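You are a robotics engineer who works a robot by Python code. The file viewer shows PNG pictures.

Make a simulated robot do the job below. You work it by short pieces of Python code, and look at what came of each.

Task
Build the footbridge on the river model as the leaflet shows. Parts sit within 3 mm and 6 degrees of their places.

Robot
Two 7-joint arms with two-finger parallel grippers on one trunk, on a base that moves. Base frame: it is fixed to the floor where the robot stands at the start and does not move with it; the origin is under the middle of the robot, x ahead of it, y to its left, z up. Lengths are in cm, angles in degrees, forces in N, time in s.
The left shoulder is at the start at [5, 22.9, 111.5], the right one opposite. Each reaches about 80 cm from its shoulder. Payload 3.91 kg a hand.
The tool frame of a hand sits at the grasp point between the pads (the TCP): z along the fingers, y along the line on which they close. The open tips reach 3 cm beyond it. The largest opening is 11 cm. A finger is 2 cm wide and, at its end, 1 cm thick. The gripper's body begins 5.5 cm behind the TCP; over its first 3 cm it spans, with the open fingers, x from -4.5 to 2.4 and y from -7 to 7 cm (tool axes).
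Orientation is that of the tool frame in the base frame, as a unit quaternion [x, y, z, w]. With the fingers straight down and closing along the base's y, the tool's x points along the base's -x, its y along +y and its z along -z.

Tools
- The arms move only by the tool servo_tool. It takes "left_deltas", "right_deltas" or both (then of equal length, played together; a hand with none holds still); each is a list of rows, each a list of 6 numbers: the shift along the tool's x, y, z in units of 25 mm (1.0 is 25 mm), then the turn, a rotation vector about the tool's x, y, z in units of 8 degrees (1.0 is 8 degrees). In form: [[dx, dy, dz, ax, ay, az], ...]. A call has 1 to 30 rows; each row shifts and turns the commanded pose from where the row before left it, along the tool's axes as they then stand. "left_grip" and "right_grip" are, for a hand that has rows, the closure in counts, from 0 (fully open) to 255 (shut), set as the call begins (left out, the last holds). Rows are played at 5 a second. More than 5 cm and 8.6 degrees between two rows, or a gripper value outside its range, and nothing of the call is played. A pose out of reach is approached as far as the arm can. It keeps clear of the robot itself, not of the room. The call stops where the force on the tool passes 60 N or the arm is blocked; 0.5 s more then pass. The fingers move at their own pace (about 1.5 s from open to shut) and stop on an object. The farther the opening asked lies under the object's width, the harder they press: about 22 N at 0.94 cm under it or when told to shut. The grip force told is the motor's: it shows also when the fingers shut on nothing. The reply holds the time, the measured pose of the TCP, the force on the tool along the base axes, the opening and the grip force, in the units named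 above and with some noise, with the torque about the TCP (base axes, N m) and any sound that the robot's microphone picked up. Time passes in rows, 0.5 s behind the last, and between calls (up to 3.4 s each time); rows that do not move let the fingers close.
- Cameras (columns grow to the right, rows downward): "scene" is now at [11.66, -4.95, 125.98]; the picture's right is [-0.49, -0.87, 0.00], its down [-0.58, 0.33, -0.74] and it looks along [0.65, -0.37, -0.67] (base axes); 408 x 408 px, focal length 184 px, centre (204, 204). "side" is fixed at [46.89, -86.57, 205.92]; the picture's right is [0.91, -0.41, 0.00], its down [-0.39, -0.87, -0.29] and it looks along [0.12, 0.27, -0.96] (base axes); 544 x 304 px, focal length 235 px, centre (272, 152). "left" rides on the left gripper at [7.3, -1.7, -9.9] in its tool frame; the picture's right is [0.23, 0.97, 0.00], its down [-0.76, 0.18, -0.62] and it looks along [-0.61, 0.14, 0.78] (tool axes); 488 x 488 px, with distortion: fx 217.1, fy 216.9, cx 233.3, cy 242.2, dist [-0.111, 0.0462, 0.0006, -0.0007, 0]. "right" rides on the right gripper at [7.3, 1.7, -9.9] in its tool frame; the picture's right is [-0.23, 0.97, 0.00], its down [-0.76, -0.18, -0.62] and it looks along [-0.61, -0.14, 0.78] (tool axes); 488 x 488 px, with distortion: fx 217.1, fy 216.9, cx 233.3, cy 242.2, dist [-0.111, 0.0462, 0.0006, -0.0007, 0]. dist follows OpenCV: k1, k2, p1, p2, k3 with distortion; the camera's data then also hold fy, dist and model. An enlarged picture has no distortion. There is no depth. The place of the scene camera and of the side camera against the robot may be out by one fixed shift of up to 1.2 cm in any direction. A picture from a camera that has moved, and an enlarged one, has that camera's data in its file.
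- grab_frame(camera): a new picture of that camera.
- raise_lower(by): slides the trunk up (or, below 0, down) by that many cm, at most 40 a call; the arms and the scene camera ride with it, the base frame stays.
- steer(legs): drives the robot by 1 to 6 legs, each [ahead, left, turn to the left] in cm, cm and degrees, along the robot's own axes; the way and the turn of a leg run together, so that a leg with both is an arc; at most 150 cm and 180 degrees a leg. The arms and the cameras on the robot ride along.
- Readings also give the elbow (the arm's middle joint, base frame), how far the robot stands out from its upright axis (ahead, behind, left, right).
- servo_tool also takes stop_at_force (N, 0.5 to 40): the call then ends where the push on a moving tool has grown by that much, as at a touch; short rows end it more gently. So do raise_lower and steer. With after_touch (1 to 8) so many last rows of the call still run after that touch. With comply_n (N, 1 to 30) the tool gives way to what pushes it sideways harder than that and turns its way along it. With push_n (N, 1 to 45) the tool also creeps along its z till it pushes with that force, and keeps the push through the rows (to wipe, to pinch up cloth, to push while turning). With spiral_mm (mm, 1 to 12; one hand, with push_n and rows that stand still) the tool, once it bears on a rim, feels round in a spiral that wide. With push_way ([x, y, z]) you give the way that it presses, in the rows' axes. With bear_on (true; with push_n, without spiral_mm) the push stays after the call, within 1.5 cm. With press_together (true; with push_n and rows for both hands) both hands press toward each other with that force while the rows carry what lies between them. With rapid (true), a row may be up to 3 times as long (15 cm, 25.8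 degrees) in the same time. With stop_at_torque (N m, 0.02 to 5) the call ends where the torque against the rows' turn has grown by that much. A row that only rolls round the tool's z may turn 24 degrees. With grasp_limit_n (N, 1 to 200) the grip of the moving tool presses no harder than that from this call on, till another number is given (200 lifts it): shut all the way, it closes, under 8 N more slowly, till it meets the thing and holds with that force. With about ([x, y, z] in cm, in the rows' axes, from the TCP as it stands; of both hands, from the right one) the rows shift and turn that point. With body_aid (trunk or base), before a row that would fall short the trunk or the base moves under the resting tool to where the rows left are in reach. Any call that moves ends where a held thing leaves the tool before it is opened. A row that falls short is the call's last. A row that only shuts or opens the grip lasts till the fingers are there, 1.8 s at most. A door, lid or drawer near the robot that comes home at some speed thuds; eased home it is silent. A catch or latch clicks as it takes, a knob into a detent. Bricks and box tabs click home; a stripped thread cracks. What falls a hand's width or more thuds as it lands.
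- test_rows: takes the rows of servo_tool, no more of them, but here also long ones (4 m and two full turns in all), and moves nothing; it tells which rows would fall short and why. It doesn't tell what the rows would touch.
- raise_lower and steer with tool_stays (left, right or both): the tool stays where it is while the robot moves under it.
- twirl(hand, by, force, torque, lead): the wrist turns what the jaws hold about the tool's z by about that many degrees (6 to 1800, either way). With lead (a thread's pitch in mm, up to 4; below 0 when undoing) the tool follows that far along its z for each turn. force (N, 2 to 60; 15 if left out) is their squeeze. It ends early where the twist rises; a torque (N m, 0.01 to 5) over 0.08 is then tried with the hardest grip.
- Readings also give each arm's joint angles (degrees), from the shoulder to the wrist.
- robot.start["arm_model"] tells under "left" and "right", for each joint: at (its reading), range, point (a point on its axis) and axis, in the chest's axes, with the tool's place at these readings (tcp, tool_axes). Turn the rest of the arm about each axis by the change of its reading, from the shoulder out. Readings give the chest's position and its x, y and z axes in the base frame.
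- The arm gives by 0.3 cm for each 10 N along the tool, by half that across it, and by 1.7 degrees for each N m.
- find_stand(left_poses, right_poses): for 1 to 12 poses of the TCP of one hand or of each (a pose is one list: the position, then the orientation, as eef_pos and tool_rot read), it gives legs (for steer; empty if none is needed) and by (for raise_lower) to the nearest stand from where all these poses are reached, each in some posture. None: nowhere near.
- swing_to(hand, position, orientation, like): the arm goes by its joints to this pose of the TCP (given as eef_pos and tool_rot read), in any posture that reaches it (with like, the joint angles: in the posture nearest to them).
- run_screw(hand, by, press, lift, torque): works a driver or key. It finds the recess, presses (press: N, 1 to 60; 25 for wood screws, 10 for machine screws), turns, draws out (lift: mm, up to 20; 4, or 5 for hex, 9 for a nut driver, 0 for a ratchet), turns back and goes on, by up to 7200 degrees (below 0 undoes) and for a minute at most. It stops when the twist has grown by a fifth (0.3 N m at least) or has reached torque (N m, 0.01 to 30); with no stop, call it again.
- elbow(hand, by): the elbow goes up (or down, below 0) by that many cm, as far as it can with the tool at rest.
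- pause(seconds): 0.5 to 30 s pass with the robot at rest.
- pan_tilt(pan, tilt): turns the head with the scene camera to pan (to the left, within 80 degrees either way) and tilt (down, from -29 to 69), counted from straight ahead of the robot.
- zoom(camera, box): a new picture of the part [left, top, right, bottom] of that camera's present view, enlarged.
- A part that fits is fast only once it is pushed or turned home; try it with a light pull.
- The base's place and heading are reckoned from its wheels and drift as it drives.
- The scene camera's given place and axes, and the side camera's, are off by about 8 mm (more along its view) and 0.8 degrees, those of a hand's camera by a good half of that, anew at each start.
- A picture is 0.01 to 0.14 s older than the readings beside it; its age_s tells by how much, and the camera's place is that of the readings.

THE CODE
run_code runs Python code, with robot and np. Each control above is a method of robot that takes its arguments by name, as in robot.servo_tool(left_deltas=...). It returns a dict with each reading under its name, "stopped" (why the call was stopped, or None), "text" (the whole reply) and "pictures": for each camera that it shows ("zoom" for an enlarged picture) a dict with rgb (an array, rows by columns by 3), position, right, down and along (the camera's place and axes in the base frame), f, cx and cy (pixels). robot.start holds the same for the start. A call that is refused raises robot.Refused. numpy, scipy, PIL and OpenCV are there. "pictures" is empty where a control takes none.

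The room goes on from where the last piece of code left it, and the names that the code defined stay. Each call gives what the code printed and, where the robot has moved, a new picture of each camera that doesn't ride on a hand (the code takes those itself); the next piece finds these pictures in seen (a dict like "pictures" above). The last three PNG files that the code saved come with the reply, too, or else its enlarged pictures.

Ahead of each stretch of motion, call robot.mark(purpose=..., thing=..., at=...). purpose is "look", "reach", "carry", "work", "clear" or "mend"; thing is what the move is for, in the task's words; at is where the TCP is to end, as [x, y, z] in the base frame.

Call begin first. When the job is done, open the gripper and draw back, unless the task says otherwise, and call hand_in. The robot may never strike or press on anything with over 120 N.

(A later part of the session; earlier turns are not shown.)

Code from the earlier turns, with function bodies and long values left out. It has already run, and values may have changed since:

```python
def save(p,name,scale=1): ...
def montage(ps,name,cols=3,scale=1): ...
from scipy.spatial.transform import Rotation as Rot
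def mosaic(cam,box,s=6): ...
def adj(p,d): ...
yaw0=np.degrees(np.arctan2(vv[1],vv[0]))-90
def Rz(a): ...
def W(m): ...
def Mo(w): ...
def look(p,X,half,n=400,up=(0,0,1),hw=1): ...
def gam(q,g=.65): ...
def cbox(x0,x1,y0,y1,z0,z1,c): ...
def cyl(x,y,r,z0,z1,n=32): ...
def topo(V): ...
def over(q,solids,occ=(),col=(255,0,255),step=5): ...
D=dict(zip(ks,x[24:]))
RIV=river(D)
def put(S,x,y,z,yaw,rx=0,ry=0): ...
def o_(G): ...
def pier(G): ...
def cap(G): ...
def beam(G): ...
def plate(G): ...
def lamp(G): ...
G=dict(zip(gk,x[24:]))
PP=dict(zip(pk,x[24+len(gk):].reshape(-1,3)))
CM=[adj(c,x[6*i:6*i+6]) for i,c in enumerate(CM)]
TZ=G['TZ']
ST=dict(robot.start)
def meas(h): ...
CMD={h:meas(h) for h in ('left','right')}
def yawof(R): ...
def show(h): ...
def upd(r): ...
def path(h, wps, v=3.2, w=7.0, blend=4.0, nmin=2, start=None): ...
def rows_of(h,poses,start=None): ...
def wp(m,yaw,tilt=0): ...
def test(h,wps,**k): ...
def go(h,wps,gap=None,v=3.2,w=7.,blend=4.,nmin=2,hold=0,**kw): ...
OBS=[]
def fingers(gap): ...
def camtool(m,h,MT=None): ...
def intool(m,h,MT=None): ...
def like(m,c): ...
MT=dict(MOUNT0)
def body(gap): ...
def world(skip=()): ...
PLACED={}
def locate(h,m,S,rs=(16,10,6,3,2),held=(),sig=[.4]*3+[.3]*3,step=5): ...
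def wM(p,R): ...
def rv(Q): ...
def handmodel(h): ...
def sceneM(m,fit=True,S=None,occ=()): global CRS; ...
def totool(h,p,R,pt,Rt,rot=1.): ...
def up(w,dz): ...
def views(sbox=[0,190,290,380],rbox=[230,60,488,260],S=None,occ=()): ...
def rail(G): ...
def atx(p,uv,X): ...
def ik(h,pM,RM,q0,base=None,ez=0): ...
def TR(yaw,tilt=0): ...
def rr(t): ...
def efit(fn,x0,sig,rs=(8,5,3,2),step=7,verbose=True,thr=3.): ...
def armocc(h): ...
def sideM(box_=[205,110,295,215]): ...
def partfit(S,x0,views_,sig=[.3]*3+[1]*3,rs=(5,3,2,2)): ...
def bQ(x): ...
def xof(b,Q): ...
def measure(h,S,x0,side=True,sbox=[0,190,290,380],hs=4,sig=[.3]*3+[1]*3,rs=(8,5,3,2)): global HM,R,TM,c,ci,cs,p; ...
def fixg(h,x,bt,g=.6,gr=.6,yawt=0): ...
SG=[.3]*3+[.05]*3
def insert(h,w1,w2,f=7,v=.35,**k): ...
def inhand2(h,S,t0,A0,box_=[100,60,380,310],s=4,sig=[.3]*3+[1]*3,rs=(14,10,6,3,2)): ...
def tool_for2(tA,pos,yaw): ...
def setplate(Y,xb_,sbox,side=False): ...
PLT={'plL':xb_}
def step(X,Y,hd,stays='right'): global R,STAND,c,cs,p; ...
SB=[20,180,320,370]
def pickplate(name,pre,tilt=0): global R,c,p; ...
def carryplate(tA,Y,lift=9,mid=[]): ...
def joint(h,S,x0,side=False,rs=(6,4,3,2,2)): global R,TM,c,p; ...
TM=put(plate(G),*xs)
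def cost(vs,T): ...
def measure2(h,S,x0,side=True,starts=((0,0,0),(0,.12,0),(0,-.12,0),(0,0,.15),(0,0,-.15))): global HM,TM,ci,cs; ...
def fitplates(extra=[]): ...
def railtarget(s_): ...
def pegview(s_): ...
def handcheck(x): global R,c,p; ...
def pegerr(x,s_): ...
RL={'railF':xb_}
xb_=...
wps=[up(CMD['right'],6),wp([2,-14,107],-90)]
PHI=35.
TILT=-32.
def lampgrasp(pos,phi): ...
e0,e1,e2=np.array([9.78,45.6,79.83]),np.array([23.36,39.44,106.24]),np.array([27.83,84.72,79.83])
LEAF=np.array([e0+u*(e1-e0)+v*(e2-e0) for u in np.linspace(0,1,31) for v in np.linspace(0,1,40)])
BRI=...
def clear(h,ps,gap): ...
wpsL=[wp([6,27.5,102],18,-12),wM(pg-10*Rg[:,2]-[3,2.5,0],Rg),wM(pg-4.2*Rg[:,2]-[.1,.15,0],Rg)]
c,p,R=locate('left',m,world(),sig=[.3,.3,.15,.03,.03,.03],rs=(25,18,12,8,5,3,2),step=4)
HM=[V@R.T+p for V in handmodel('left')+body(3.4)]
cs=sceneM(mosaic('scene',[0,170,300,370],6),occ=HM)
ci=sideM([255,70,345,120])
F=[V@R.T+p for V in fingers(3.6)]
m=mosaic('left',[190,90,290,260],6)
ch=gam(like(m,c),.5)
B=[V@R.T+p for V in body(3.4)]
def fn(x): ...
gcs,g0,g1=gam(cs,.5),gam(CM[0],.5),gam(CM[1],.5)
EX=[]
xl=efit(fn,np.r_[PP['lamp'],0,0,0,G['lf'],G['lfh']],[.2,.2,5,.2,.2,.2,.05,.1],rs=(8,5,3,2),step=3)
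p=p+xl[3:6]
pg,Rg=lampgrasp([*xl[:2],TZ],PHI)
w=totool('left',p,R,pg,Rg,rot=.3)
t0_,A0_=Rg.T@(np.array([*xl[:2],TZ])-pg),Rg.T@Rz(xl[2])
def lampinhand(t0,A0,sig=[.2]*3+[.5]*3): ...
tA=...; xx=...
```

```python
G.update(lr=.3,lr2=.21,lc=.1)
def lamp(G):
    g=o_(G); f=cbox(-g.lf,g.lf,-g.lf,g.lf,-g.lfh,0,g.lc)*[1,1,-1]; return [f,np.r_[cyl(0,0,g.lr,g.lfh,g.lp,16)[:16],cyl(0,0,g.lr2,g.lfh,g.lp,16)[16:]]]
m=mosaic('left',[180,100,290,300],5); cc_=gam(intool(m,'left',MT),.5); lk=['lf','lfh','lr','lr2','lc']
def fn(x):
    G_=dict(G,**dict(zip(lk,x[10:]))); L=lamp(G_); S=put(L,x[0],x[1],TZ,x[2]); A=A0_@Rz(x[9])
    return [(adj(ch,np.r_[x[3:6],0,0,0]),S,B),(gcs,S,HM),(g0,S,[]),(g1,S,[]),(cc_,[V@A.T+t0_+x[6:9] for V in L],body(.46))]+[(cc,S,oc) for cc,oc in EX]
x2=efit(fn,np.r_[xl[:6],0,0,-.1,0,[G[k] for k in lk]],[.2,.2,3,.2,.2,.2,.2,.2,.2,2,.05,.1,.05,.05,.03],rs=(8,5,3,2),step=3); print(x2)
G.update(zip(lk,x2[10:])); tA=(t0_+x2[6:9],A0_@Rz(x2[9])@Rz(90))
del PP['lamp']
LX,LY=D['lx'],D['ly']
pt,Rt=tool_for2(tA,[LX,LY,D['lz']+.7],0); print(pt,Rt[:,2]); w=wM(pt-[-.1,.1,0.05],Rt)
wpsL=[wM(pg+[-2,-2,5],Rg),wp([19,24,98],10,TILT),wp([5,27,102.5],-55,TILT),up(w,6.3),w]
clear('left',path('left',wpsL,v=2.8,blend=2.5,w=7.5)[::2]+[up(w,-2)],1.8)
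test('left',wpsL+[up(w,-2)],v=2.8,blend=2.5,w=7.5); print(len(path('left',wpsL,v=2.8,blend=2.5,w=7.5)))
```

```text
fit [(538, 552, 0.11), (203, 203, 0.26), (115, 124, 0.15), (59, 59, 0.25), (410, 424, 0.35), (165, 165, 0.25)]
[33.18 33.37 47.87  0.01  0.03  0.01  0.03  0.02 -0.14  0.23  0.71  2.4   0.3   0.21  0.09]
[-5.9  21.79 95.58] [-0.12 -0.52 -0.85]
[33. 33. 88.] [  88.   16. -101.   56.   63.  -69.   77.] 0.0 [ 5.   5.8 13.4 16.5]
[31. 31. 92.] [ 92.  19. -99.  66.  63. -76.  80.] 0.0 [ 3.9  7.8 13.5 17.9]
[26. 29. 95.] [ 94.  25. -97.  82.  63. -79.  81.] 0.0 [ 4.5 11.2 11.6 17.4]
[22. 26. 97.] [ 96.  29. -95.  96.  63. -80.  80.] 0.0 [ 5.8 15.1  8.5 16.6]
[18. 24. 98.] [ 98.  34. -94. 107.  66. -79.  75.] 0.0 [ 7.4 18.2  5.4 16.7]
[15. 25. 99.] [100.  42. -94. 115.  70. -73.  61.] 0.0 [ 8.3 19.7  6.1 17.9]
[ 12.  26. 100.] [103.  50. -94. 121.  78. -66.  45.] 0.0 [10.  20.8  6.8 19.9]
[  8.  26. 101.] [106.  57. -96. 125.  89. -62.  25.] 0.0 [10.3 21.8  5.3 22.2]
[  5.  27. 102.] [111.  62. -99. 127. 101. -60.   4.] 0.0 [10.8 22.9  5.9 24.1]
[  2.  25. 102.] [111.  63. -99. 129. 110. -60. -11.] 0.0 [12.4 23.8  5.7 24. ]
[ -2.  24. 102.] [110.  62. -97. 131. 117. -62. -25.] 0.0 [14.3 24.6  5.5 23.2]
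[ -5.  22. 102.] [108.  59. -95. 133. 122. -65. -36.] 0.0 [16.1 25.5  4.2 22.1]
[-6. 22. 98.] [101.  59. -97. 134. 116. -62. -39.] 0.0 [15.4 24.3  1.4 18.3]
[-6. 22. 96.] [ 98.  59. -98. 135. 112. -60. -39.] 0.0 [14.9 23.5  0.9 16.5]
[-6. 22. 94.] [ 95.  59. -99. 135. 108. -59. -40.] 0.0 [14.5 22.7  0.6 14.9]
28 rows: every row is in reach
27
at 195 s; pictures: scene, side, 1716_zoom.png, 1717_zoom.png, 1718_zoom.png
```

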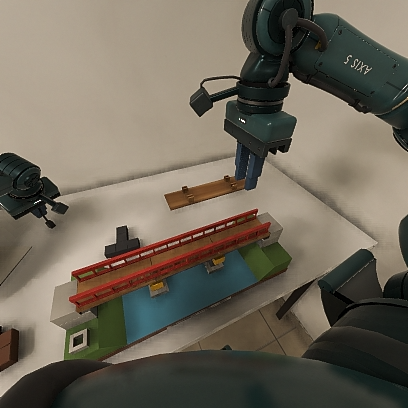

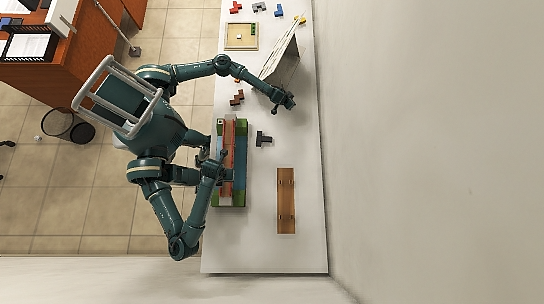

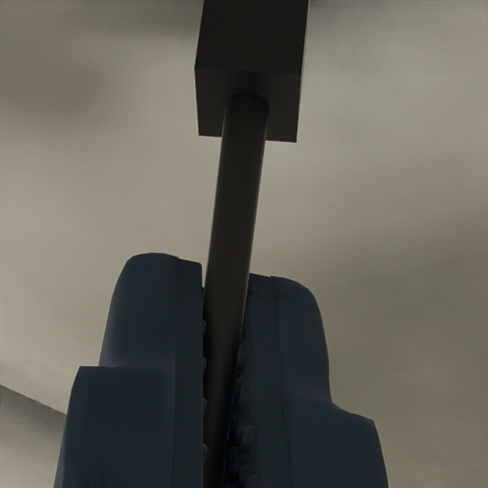

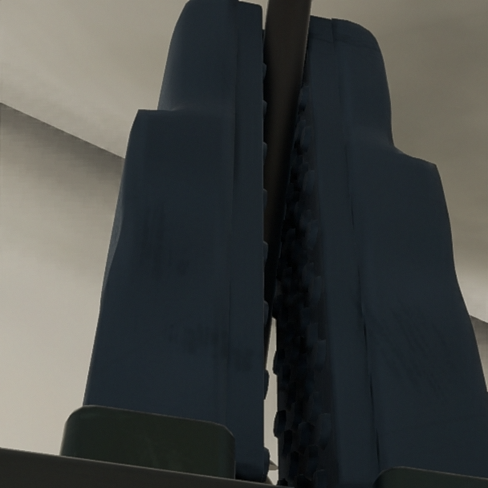

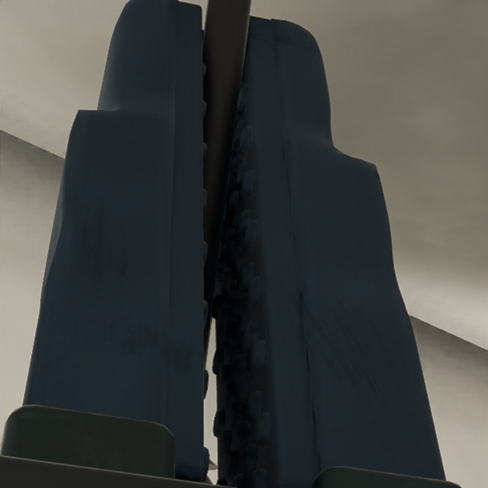

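```python
robot.mark(purpose='carry',thing='lamp',at=list(w[0]-[0,0,1.9]))
r=go('left',wpsL,v=2.8,blend=2.5,w=7.5)
def lampmeasure():
    global c,p,R,cs,ci,HM,TM,tA
    T=[V@tA[1].T+tA[0] for V in lamp(G)]
    m=mosaic('left',[60,30,420,310],5); c,p,R=locate('left',m,world(),held=T,sig=SG,rs=(30,20,12,8,5,3,2))
    HM=[V@R.T+p for V in handmodel('left')+body(ST['left_finger_gap'])]; AO=HM+armocc('left'); x0=xof(p+R@tA[0],R@tA[1]); print(' guess',x0)
    cs=sceneM(mosaic('scene',SB,6),occ=AO+put(lamp(G),*x0)); ci=sideM([195,95,285,146])
    x=partfit(lamp(G),x0,[(gam(c,.6),RIV+HM[4:]),(gam(cs,.6),RIV+AO),(gam(ci,.6),RIV+AO)],sig=[.2]*3+[2,.7,.7],rs=(12,8,5,3,2)); print(' LAMP',x,'target',LX,LY)
    b,Q=bQ(x); tA=(R.T@(b-p),R.T@Q); TM=put(lamp(G),*x)
    montage([over(gam(look(cc,[LX,LY,88],3,480)),RIV+TM,HM[4:],step=6) for cc in (c,cs,ci)],'a.png',3); return x
xb_=lampmeasure()
```

```text
t=201.2 left M=[-5.87 21.7  95.46] yaw=-102.96 err=[-0.06  0.02 -0.07] [-0.01  0.13  0.12] F=[-0.23 -0.22  0.4 ] T=[0.03 0.01 0.  ] gap=0.45 gf=22.3 q=[84.5, 59.2, -83.6, 134.8, 107.7, -66.8, -36.7] elbow=[-16.  59. 110.] chest=111.48 stop=None
 fit [(2816, 3175, 0.57)]
 adj [-0.17 -0.1  -0.14 -0.08 -0.06  0.11] tool M [-5.96 21.91 95.33] true-cmd [-0.15  0.23 -0.2 ] [-0.08  0.04  0.12]
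 guess [-6.06 21.37 87.42  0.12 -0.08  0.04]
 fit [(5034, 5307, 0.21)]
 scene adj [ 0.   -0.02  0.    0.02 -0.    0.01]
 fit [(406, 410, 0.31), (176, 197, 0.5), (32, 32, 0.2)]
 LAMP [-6.04 21.49 87.5   0.16  0.11 -0.05] target -6.004103955097204 21.260323400968744
at 201 s; pictures: scene, side, a.png
```

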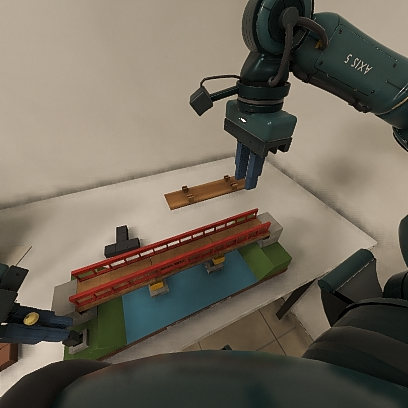

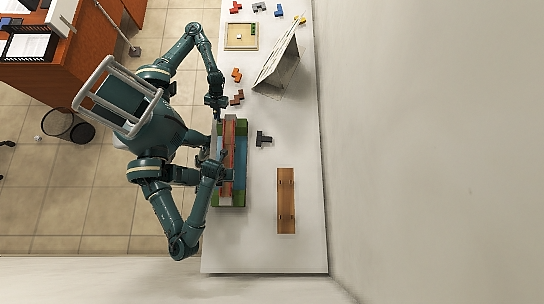

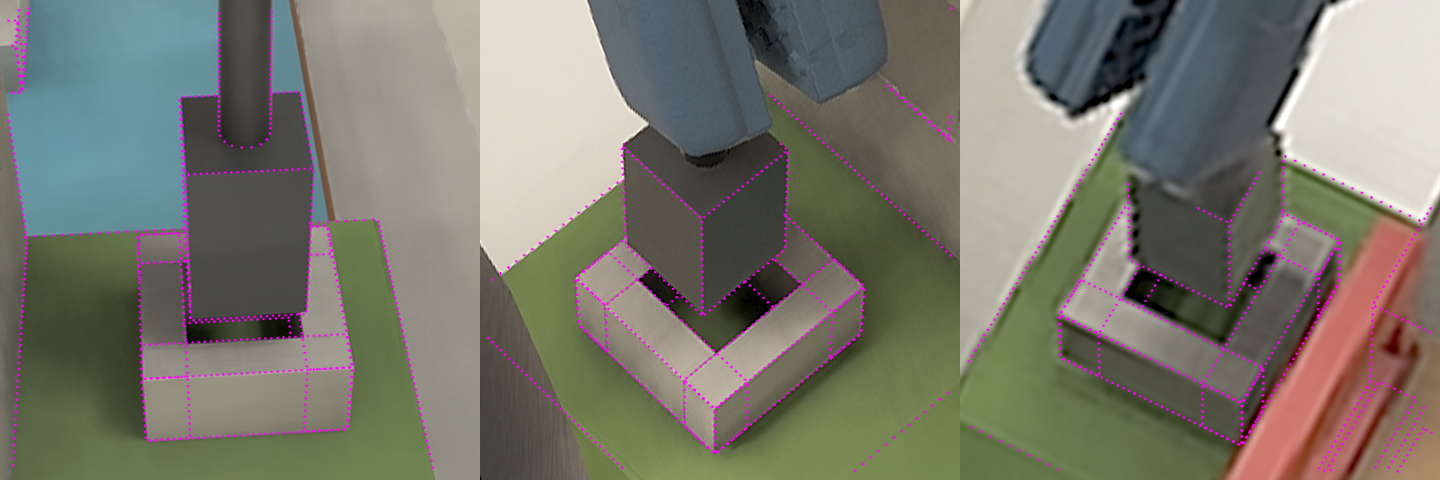

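```python
r=go('left',[fixg('left',xb_,[LX,LY,D['lz']+.25],.85,.4)],v=.25)
xb_=lampmeasure()
if np.abs(xb_[:2]-[LX,LY]).max()<.1:
    w1=fixg('left',xb_,[LX,LY,xb_[2]-.04],.6,.3); r=insert('left',w1,up(w1,D['zb']-.2-(xb_[2]-.04)),f=5,v=.28)
    xb_=lampmeasure()
```

```text
t=202.2 left M=[-5.95 21.52 95.25] yaw=-102.93 err=[-0.18  0.03 -0.  ] [-0.04  0.02  0.21] F=[0.21 0.98 0.9 ] T=[-0.02  0.01 -0.02] gap=0.45 gf=21.9 q=[84.2, 58.7, -83.7, 134.8, 107.1, -66.5, -36.3] elbow=[-16.  59. 110.] chest=111.48 stop=None
 fit [(2826, 3200, 0.57)]
 adj [-0.07  0.07 -0.22 -0.03 -0.01  0.03] tool M [-5.93 21.68 95.14] true-cmd [-0.16  0.18 -0.12] [-0.06  0.    0.24]
 guess [-6.01 21.25 87.3   0.21  0.09 -0.07]
 fit [(5029, 5294, 0.21)]
 scene adj [ 0.  0. -0. -0.  0. -0.]
 fit [(404, 410, 0.32), (177, 193, 0.5), (31, 31, 0.44)]
 LAMP [-6.01 21.26 87.31  0.18  0.1  -0.07] target -6.004103955097204 21.260323400968744
  extra: {'stopped in row 10 (left hand)': "the force on the tool changed by as much as was asked; the commanded pose now lies on the row's line, as far along as the tool got"}
t=204.9 left M=[-5.81 21.62 93.63] yaw=-102.93 err=[-0.05  0.11  0.12] [-0.01  0.    0.26] F=[-0.45  0.02  0.8 ] T=[-0.04 -0.02  0.  ] gap=0.45 gf=21.8 q=[82.1, 58.8, -85.0, 134.7, 104.5, -65.2, -37.1] elbow=[-16.  59. 109.] chest=111.48 stop=stopped in row 10 (left hand): the force on the tool changed by as much as was asked; the commanded pose now lies on the row's line, as far along as the tool got
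 fit [(2586, 2958, 0.64)]
 adj [-0.12  0.11 -0.18 -0.12  0.01 -0.03] tool M [-5.9  21.72 93.6 ] true-cmd [-0.13  0.22 -0.04] [-0.02 -0.04  0.31]
 guess [-5.97 21.31 85.76  0.2   0.1  -0.1 ]
 fit [(5017, 5273, 0.21)]
 scene adj [-0.   -0.   -0.    0.01 -0.   -0.  ]
 fit [(303, 311, 0.33), (113, 128, 0.73), (17, 17, 0.22)]
 LAMP [-5.98 21.3  85.75 -0.03  0.14 -0.1 ] target -6.004103955097204 21.260323400968744
at 205 s; pictures: scene, side, a.png
```

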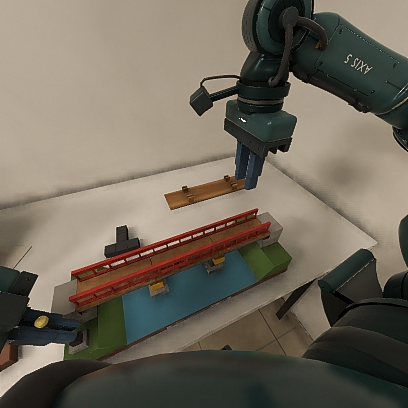

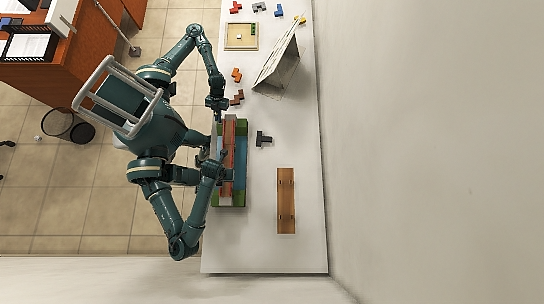

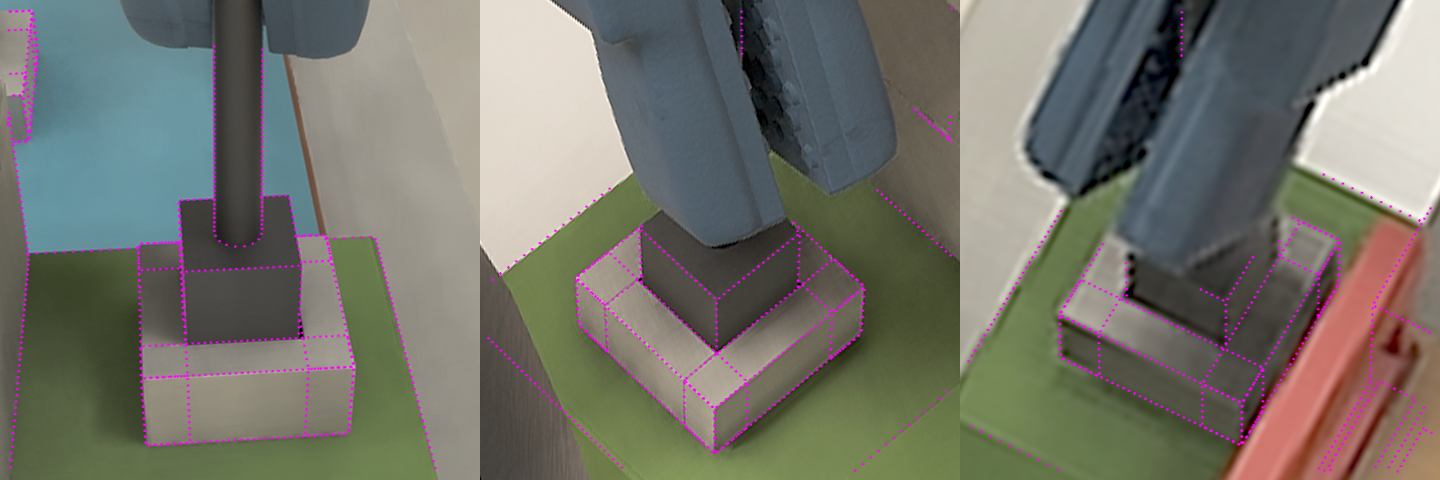

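```python
PLACED['lamp']=put(lamp(G),*xb_); XL=xb_
pc,Rc=CMD['left']; back=-Rc[:,2]
wps=[(pc+6*back+.8*Rc[:,0],Rc),(pc+13*back+Rz(yaw0)@np.array([0,6,0]),Rc)]
assert 'every row' in test('left',wps,v=2.2,blend=2)
robot.mark(purpose='clear',thing='lamp',at=list(wps[-1][0]))
r=go('left',[],gap=1.7,hold=1)
r=go('left',wps,v=2.2,blend=2)
cs=sceneM(mosaic('scene',[10,180,320,370],6)); ci=like(mosaic('side',[195,40,335,280],6),CM[1])
AO=armocc('left')+armocc('right')
def others(n): return RIV+AO+sum([v for k,v in PLACED.items() if k!=n],[])
chk=dict(pierL=(pier,[0,7,81.41,0,0,0]),pierR=(pier,[0,-7.05,81.41,0,0,0]),capL=(cap,[-.05,6.95,86.98,0,0,0]),capR=(cap,[0,-7.08,86.98,0,0,0]),beamN=(beam,[-1.74,-.05,88.43,0,0,0]),lamp=(lamp,XL),**{k:(plate,v) for k,v in PLT.items()},**{k:(rail,v) for k,v in RL.items()})
for n,(f,x0) in chk.items():
    x=efit(lambda x:[(cc,put(f(G),*x),others(n)) for cc in (cs,ci)],x0,[.2]*3+[1]*3,rs=(4,3,2),step=3,verbose=False); print(n,x)
montage([cs],'a.png',1,.9); montage([CM[1],ci],'b.png',2,.8)
```

```text
11 rows: every row is in reach
t=205.4 left M=[-5.81 21.62 93.63] yaw=-102.93 err=[-0.05  0.11  0.  ] [-0.01  0.    0.26] F=[ 0.27  0.12 -0.9 ] T=[ 0.   -0.01 -0.02] gap=1.75 gf=0.1 q=[82.1, 58.8, -85.0, 134.7, 104.5, -65.2, -37.1] elbow=[-16.  59. 109.] chest=111.48 stop=None
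t=208.0 left M=[ -4.32  34.48 104.78] yaw=-102.79 err=[-0.14  0.26  0.14] [ 0.03 -0.13  0.4 ] F=[ 0.01 -0.98 -0.6 ] T=[-0.02  0.    0.04] gap=1.75 gf=0.1 q=[90.5, 76.0, -71.0, 122.9, 128.4, -89.0, -56.6] elbow=[-24.  62. 112.] chest=111.48 stop=None
 fit [(5420, 5686, 0.22)]
 scene adj [ 0.    0.01  0.   -0.01  0.   -0.  ]
pierL [ 0.01  6.97 81.42  0.01  0.01  0.03]
pierR [ 0.03 -6.96 81.39  0.27 -0.26 -0.06]
capL [-0.09  6.95 87.09  0.1   0.41 -0.41]
capR [ 0.04 -7.08 86.92  0.27  0.3  -0.06]
beamN [-1.74 -0.05 88.43 -0.03  0.02  0.  ]
lamp [-5.94 21.34 85.72  0.3   0.46 -0.39]
plL [-0.08 13.41 89.56 -0.01 -0.03  0.36]
plM [-0.02  0.03 89.55  0.04  0.    0.33]
plR [  0.   -13.34  89.53   0.11  -0.15   0.13]
railF [ 2.3   0.05 90.39  0.24  0.07 -0.41]
railN [-2.36  0.06 90.4   0.17 -0.06 -0.36]
at 208 s; pictures: scene, side, a.png, b.png
```

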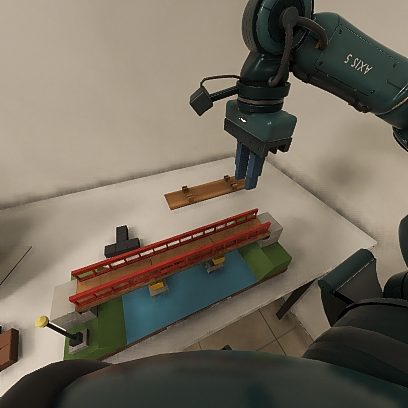

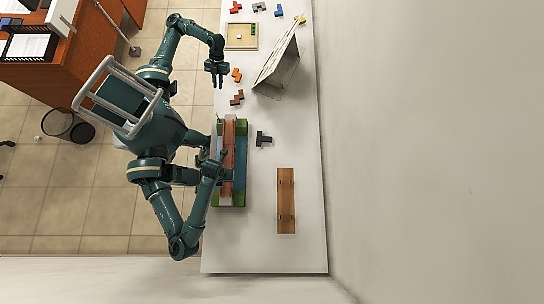

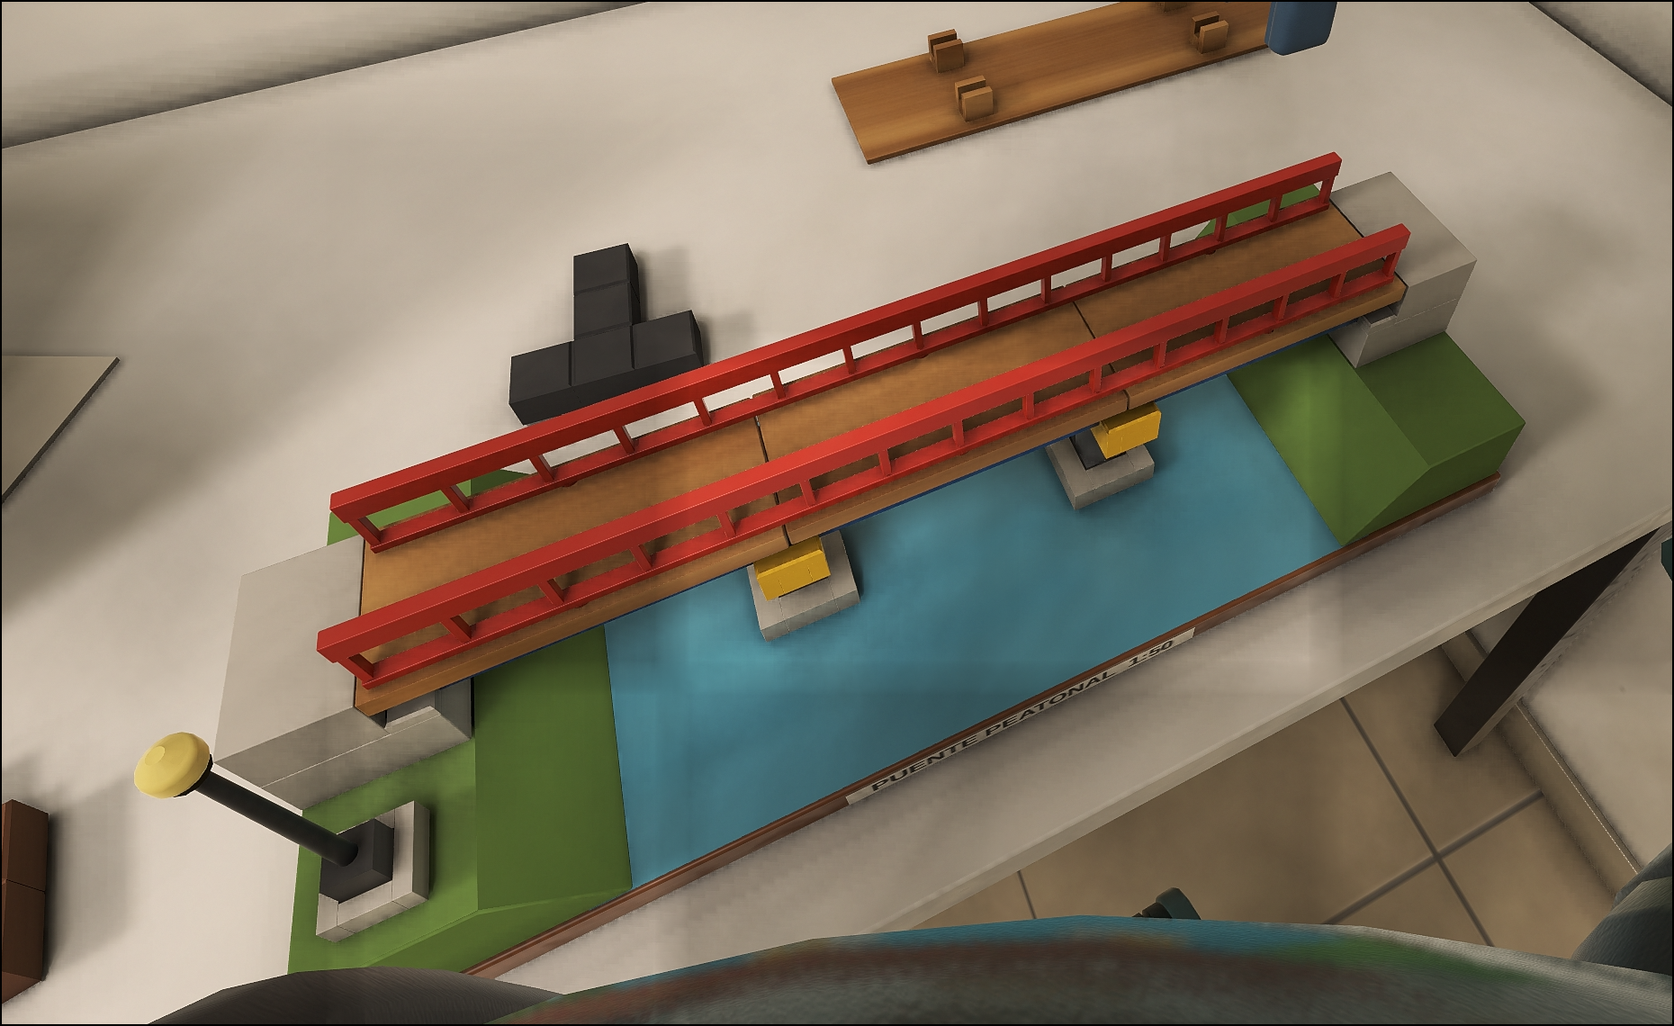

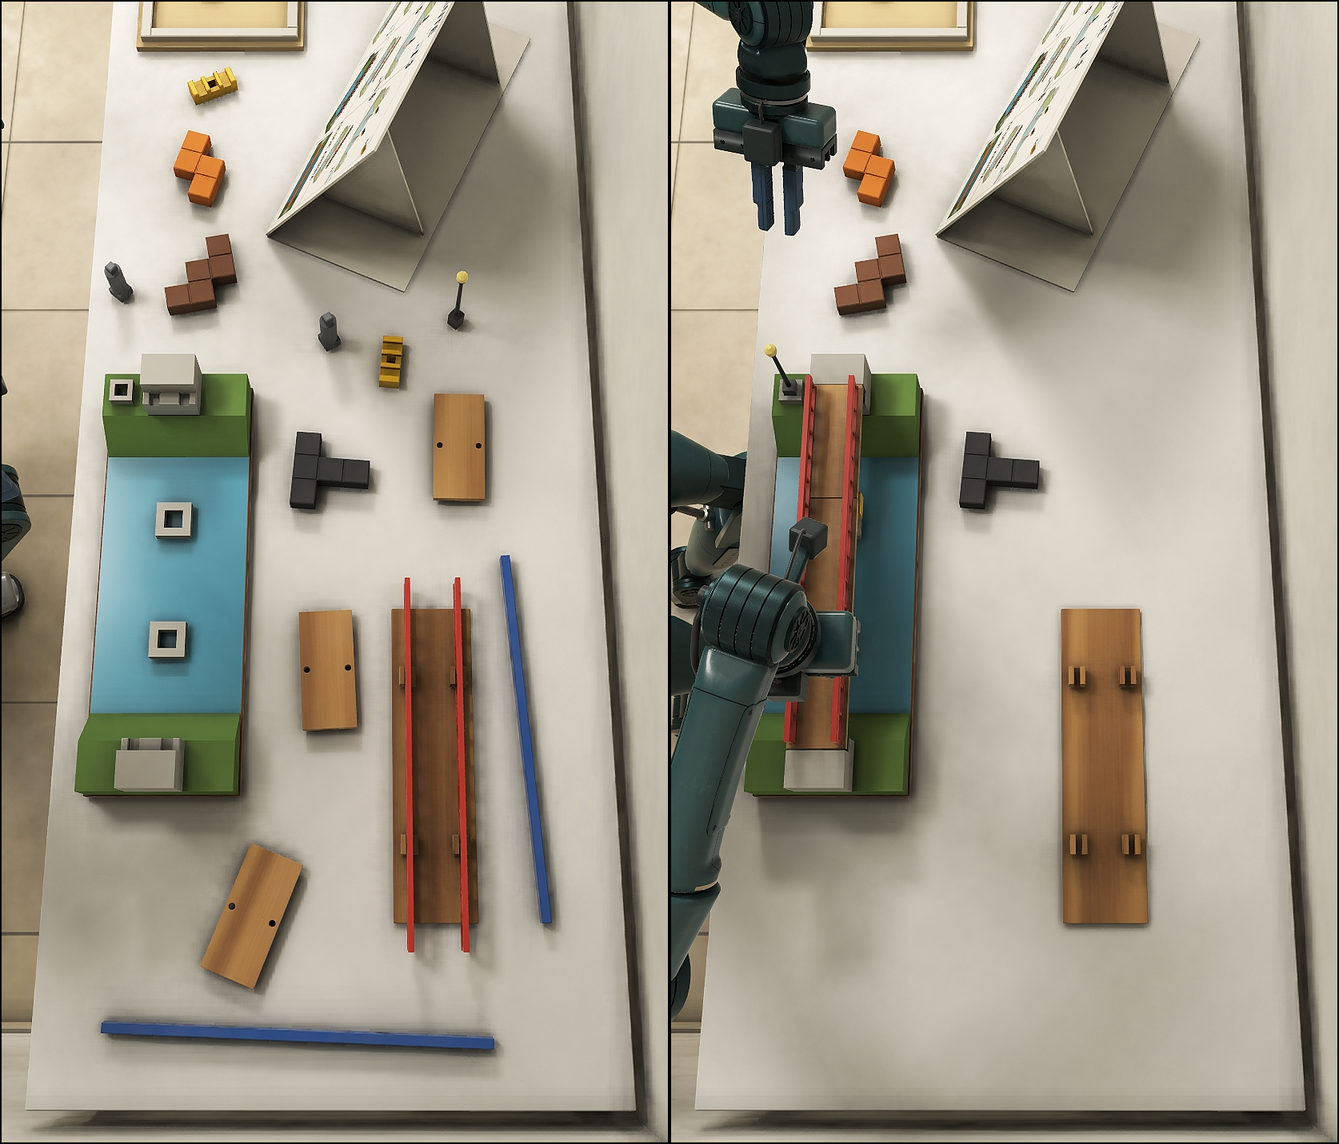

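```python
pr_=path('right',[wp([2,-32,107],-90)],v=2.8); pl_=path('left',[(CMD['left'][0]+Rz(yaw0)@np.array([-1,6,1]),CMD['left'][1])],nmin=len(pr_))
rr_,rl_=rows_of('right',pr_),rows_of('left',pl_)
t=robot.test_rows(left_deltas=rl_,right_deltas=rr_)['text']; print(t)
if 'every row' in t:
    robot.mark(purpose='clear',thing='footbridge',at=list(pr_[-1][0]))
    r=robot.servo_tool(left_deltas=rl_,right_deltas=rr_,left_grip=0,right_grip=0); upd(r); CMD['right']=pr_[-1]; CMD['left']=pl_[-1]; show('left'); show('right')
ci=like(mosaic('side',[195,100,285,215],6),CM[1]); montage([ci],'a.png',1,1.3)
```

```text
right hand would fall short: row 8 (row 8: joint 6 at its end (1 is at the shoulder); short by 1.3 cm and 0.0 degrees; another posture of the arm reaches the last pose; with body_aid the robot looks for a place from which the rows are in reach)
at 208 s; pictures: scene, side, a.png
```

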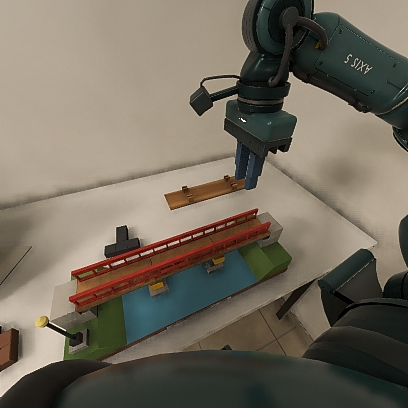

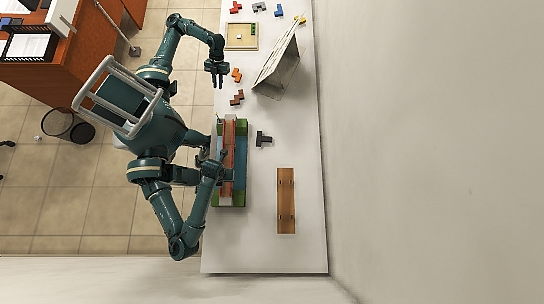

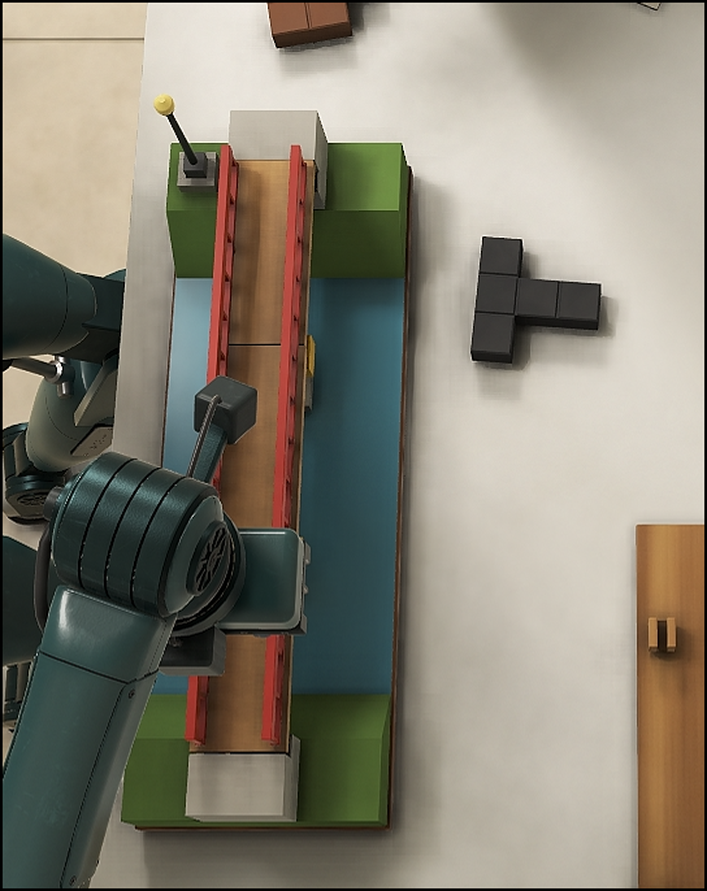

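```python
pr_=path('right',[wp([10,-31,104.5],-90)],v=2.8); pl_=path('left',[(CMD['left'][0]+Rz(yaw0)@np.array([-1,6,1]),CMD['left'][1])],nmin=len(pr_))
rr_,rl_=rows_of('right',pr_),rows_of('left',pl_)
t=robot.test_rows(left_deltas=rl_,right_deltas=rr_)['text']; print(t)
if 'every row' in t:
    robot.mark(purpose='clear',thing='footbridge',at=list(pr_[-1][0]))
    r=robot.servo_tool(left_deltas=rl_,right_deltas=rr_,left_grip=0,right_grip=0); upd(r); CMD['right']=pr_[-1]; CMD['left']=pl_[-1]; show('left'); show('right')
ci=like(mosaic('side',[195,100,285,215],6),CM[1]); montage([ci],'a.png',1,1.3)
```

```text
every row is in reach
t=210.2 left M=[ -5.28  40.27 105.78] yaw=-102.86 err=[-0.09  0.05  0.14] [-0.06 -0.24  0.33] F=[-0.17 -1.07  0.5 ] T=[ 0.01 -0.03 -0.08] gap=10.96 gf=0.0 q=[89.6, 83.7, -68.8, 117.9, 130.8, -96.6, -66.2] elbow=[-29.  62. 112.] chest=111.48 stop=None
t=210.2 right M=[  9.85 -30.94 104.53] yaw=-90.16 err=[-0.15  0.06  0.03] [ 0.25  0.39 -0.16] F=[ 0.28  0.35 -0.2 ] T=[-0.02  0.01 -0.02] gap=11.02 gf=0.1 q=[94.0, 79.0, -72.3, 101.4, -84.3, 111.1, -60.3] elbow=[-15. -43. 113.] chest=111.48 stop=None
at 210 s; pictures: scene, side, a.png
```

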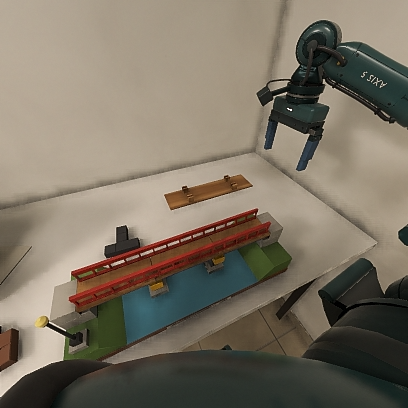

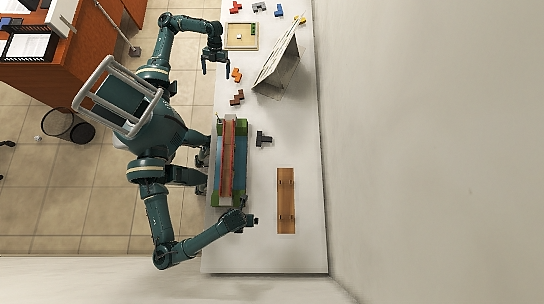

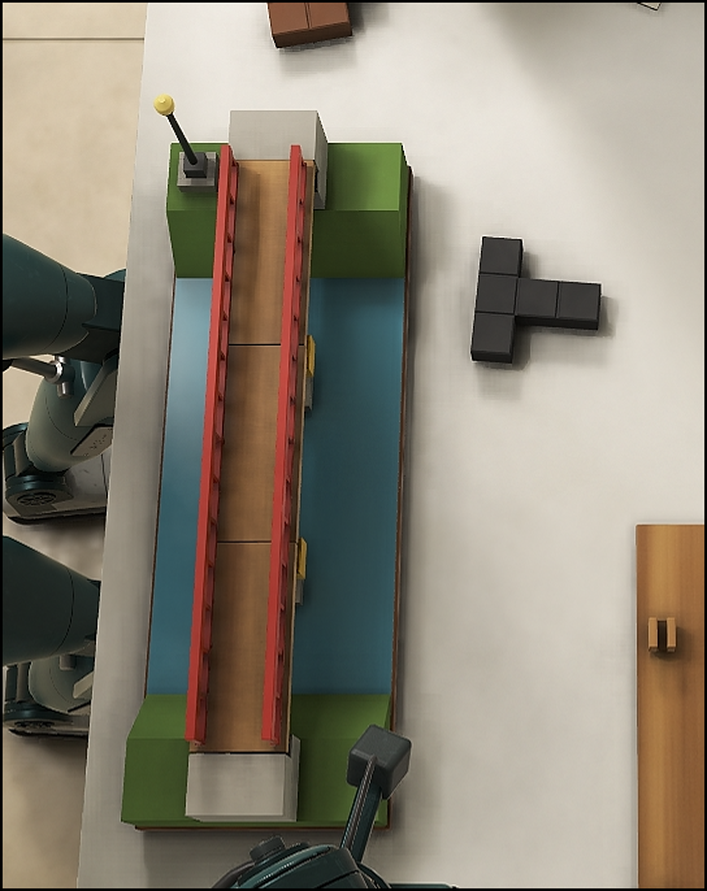

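Request:
hand_in()

```text
Handed in.
```

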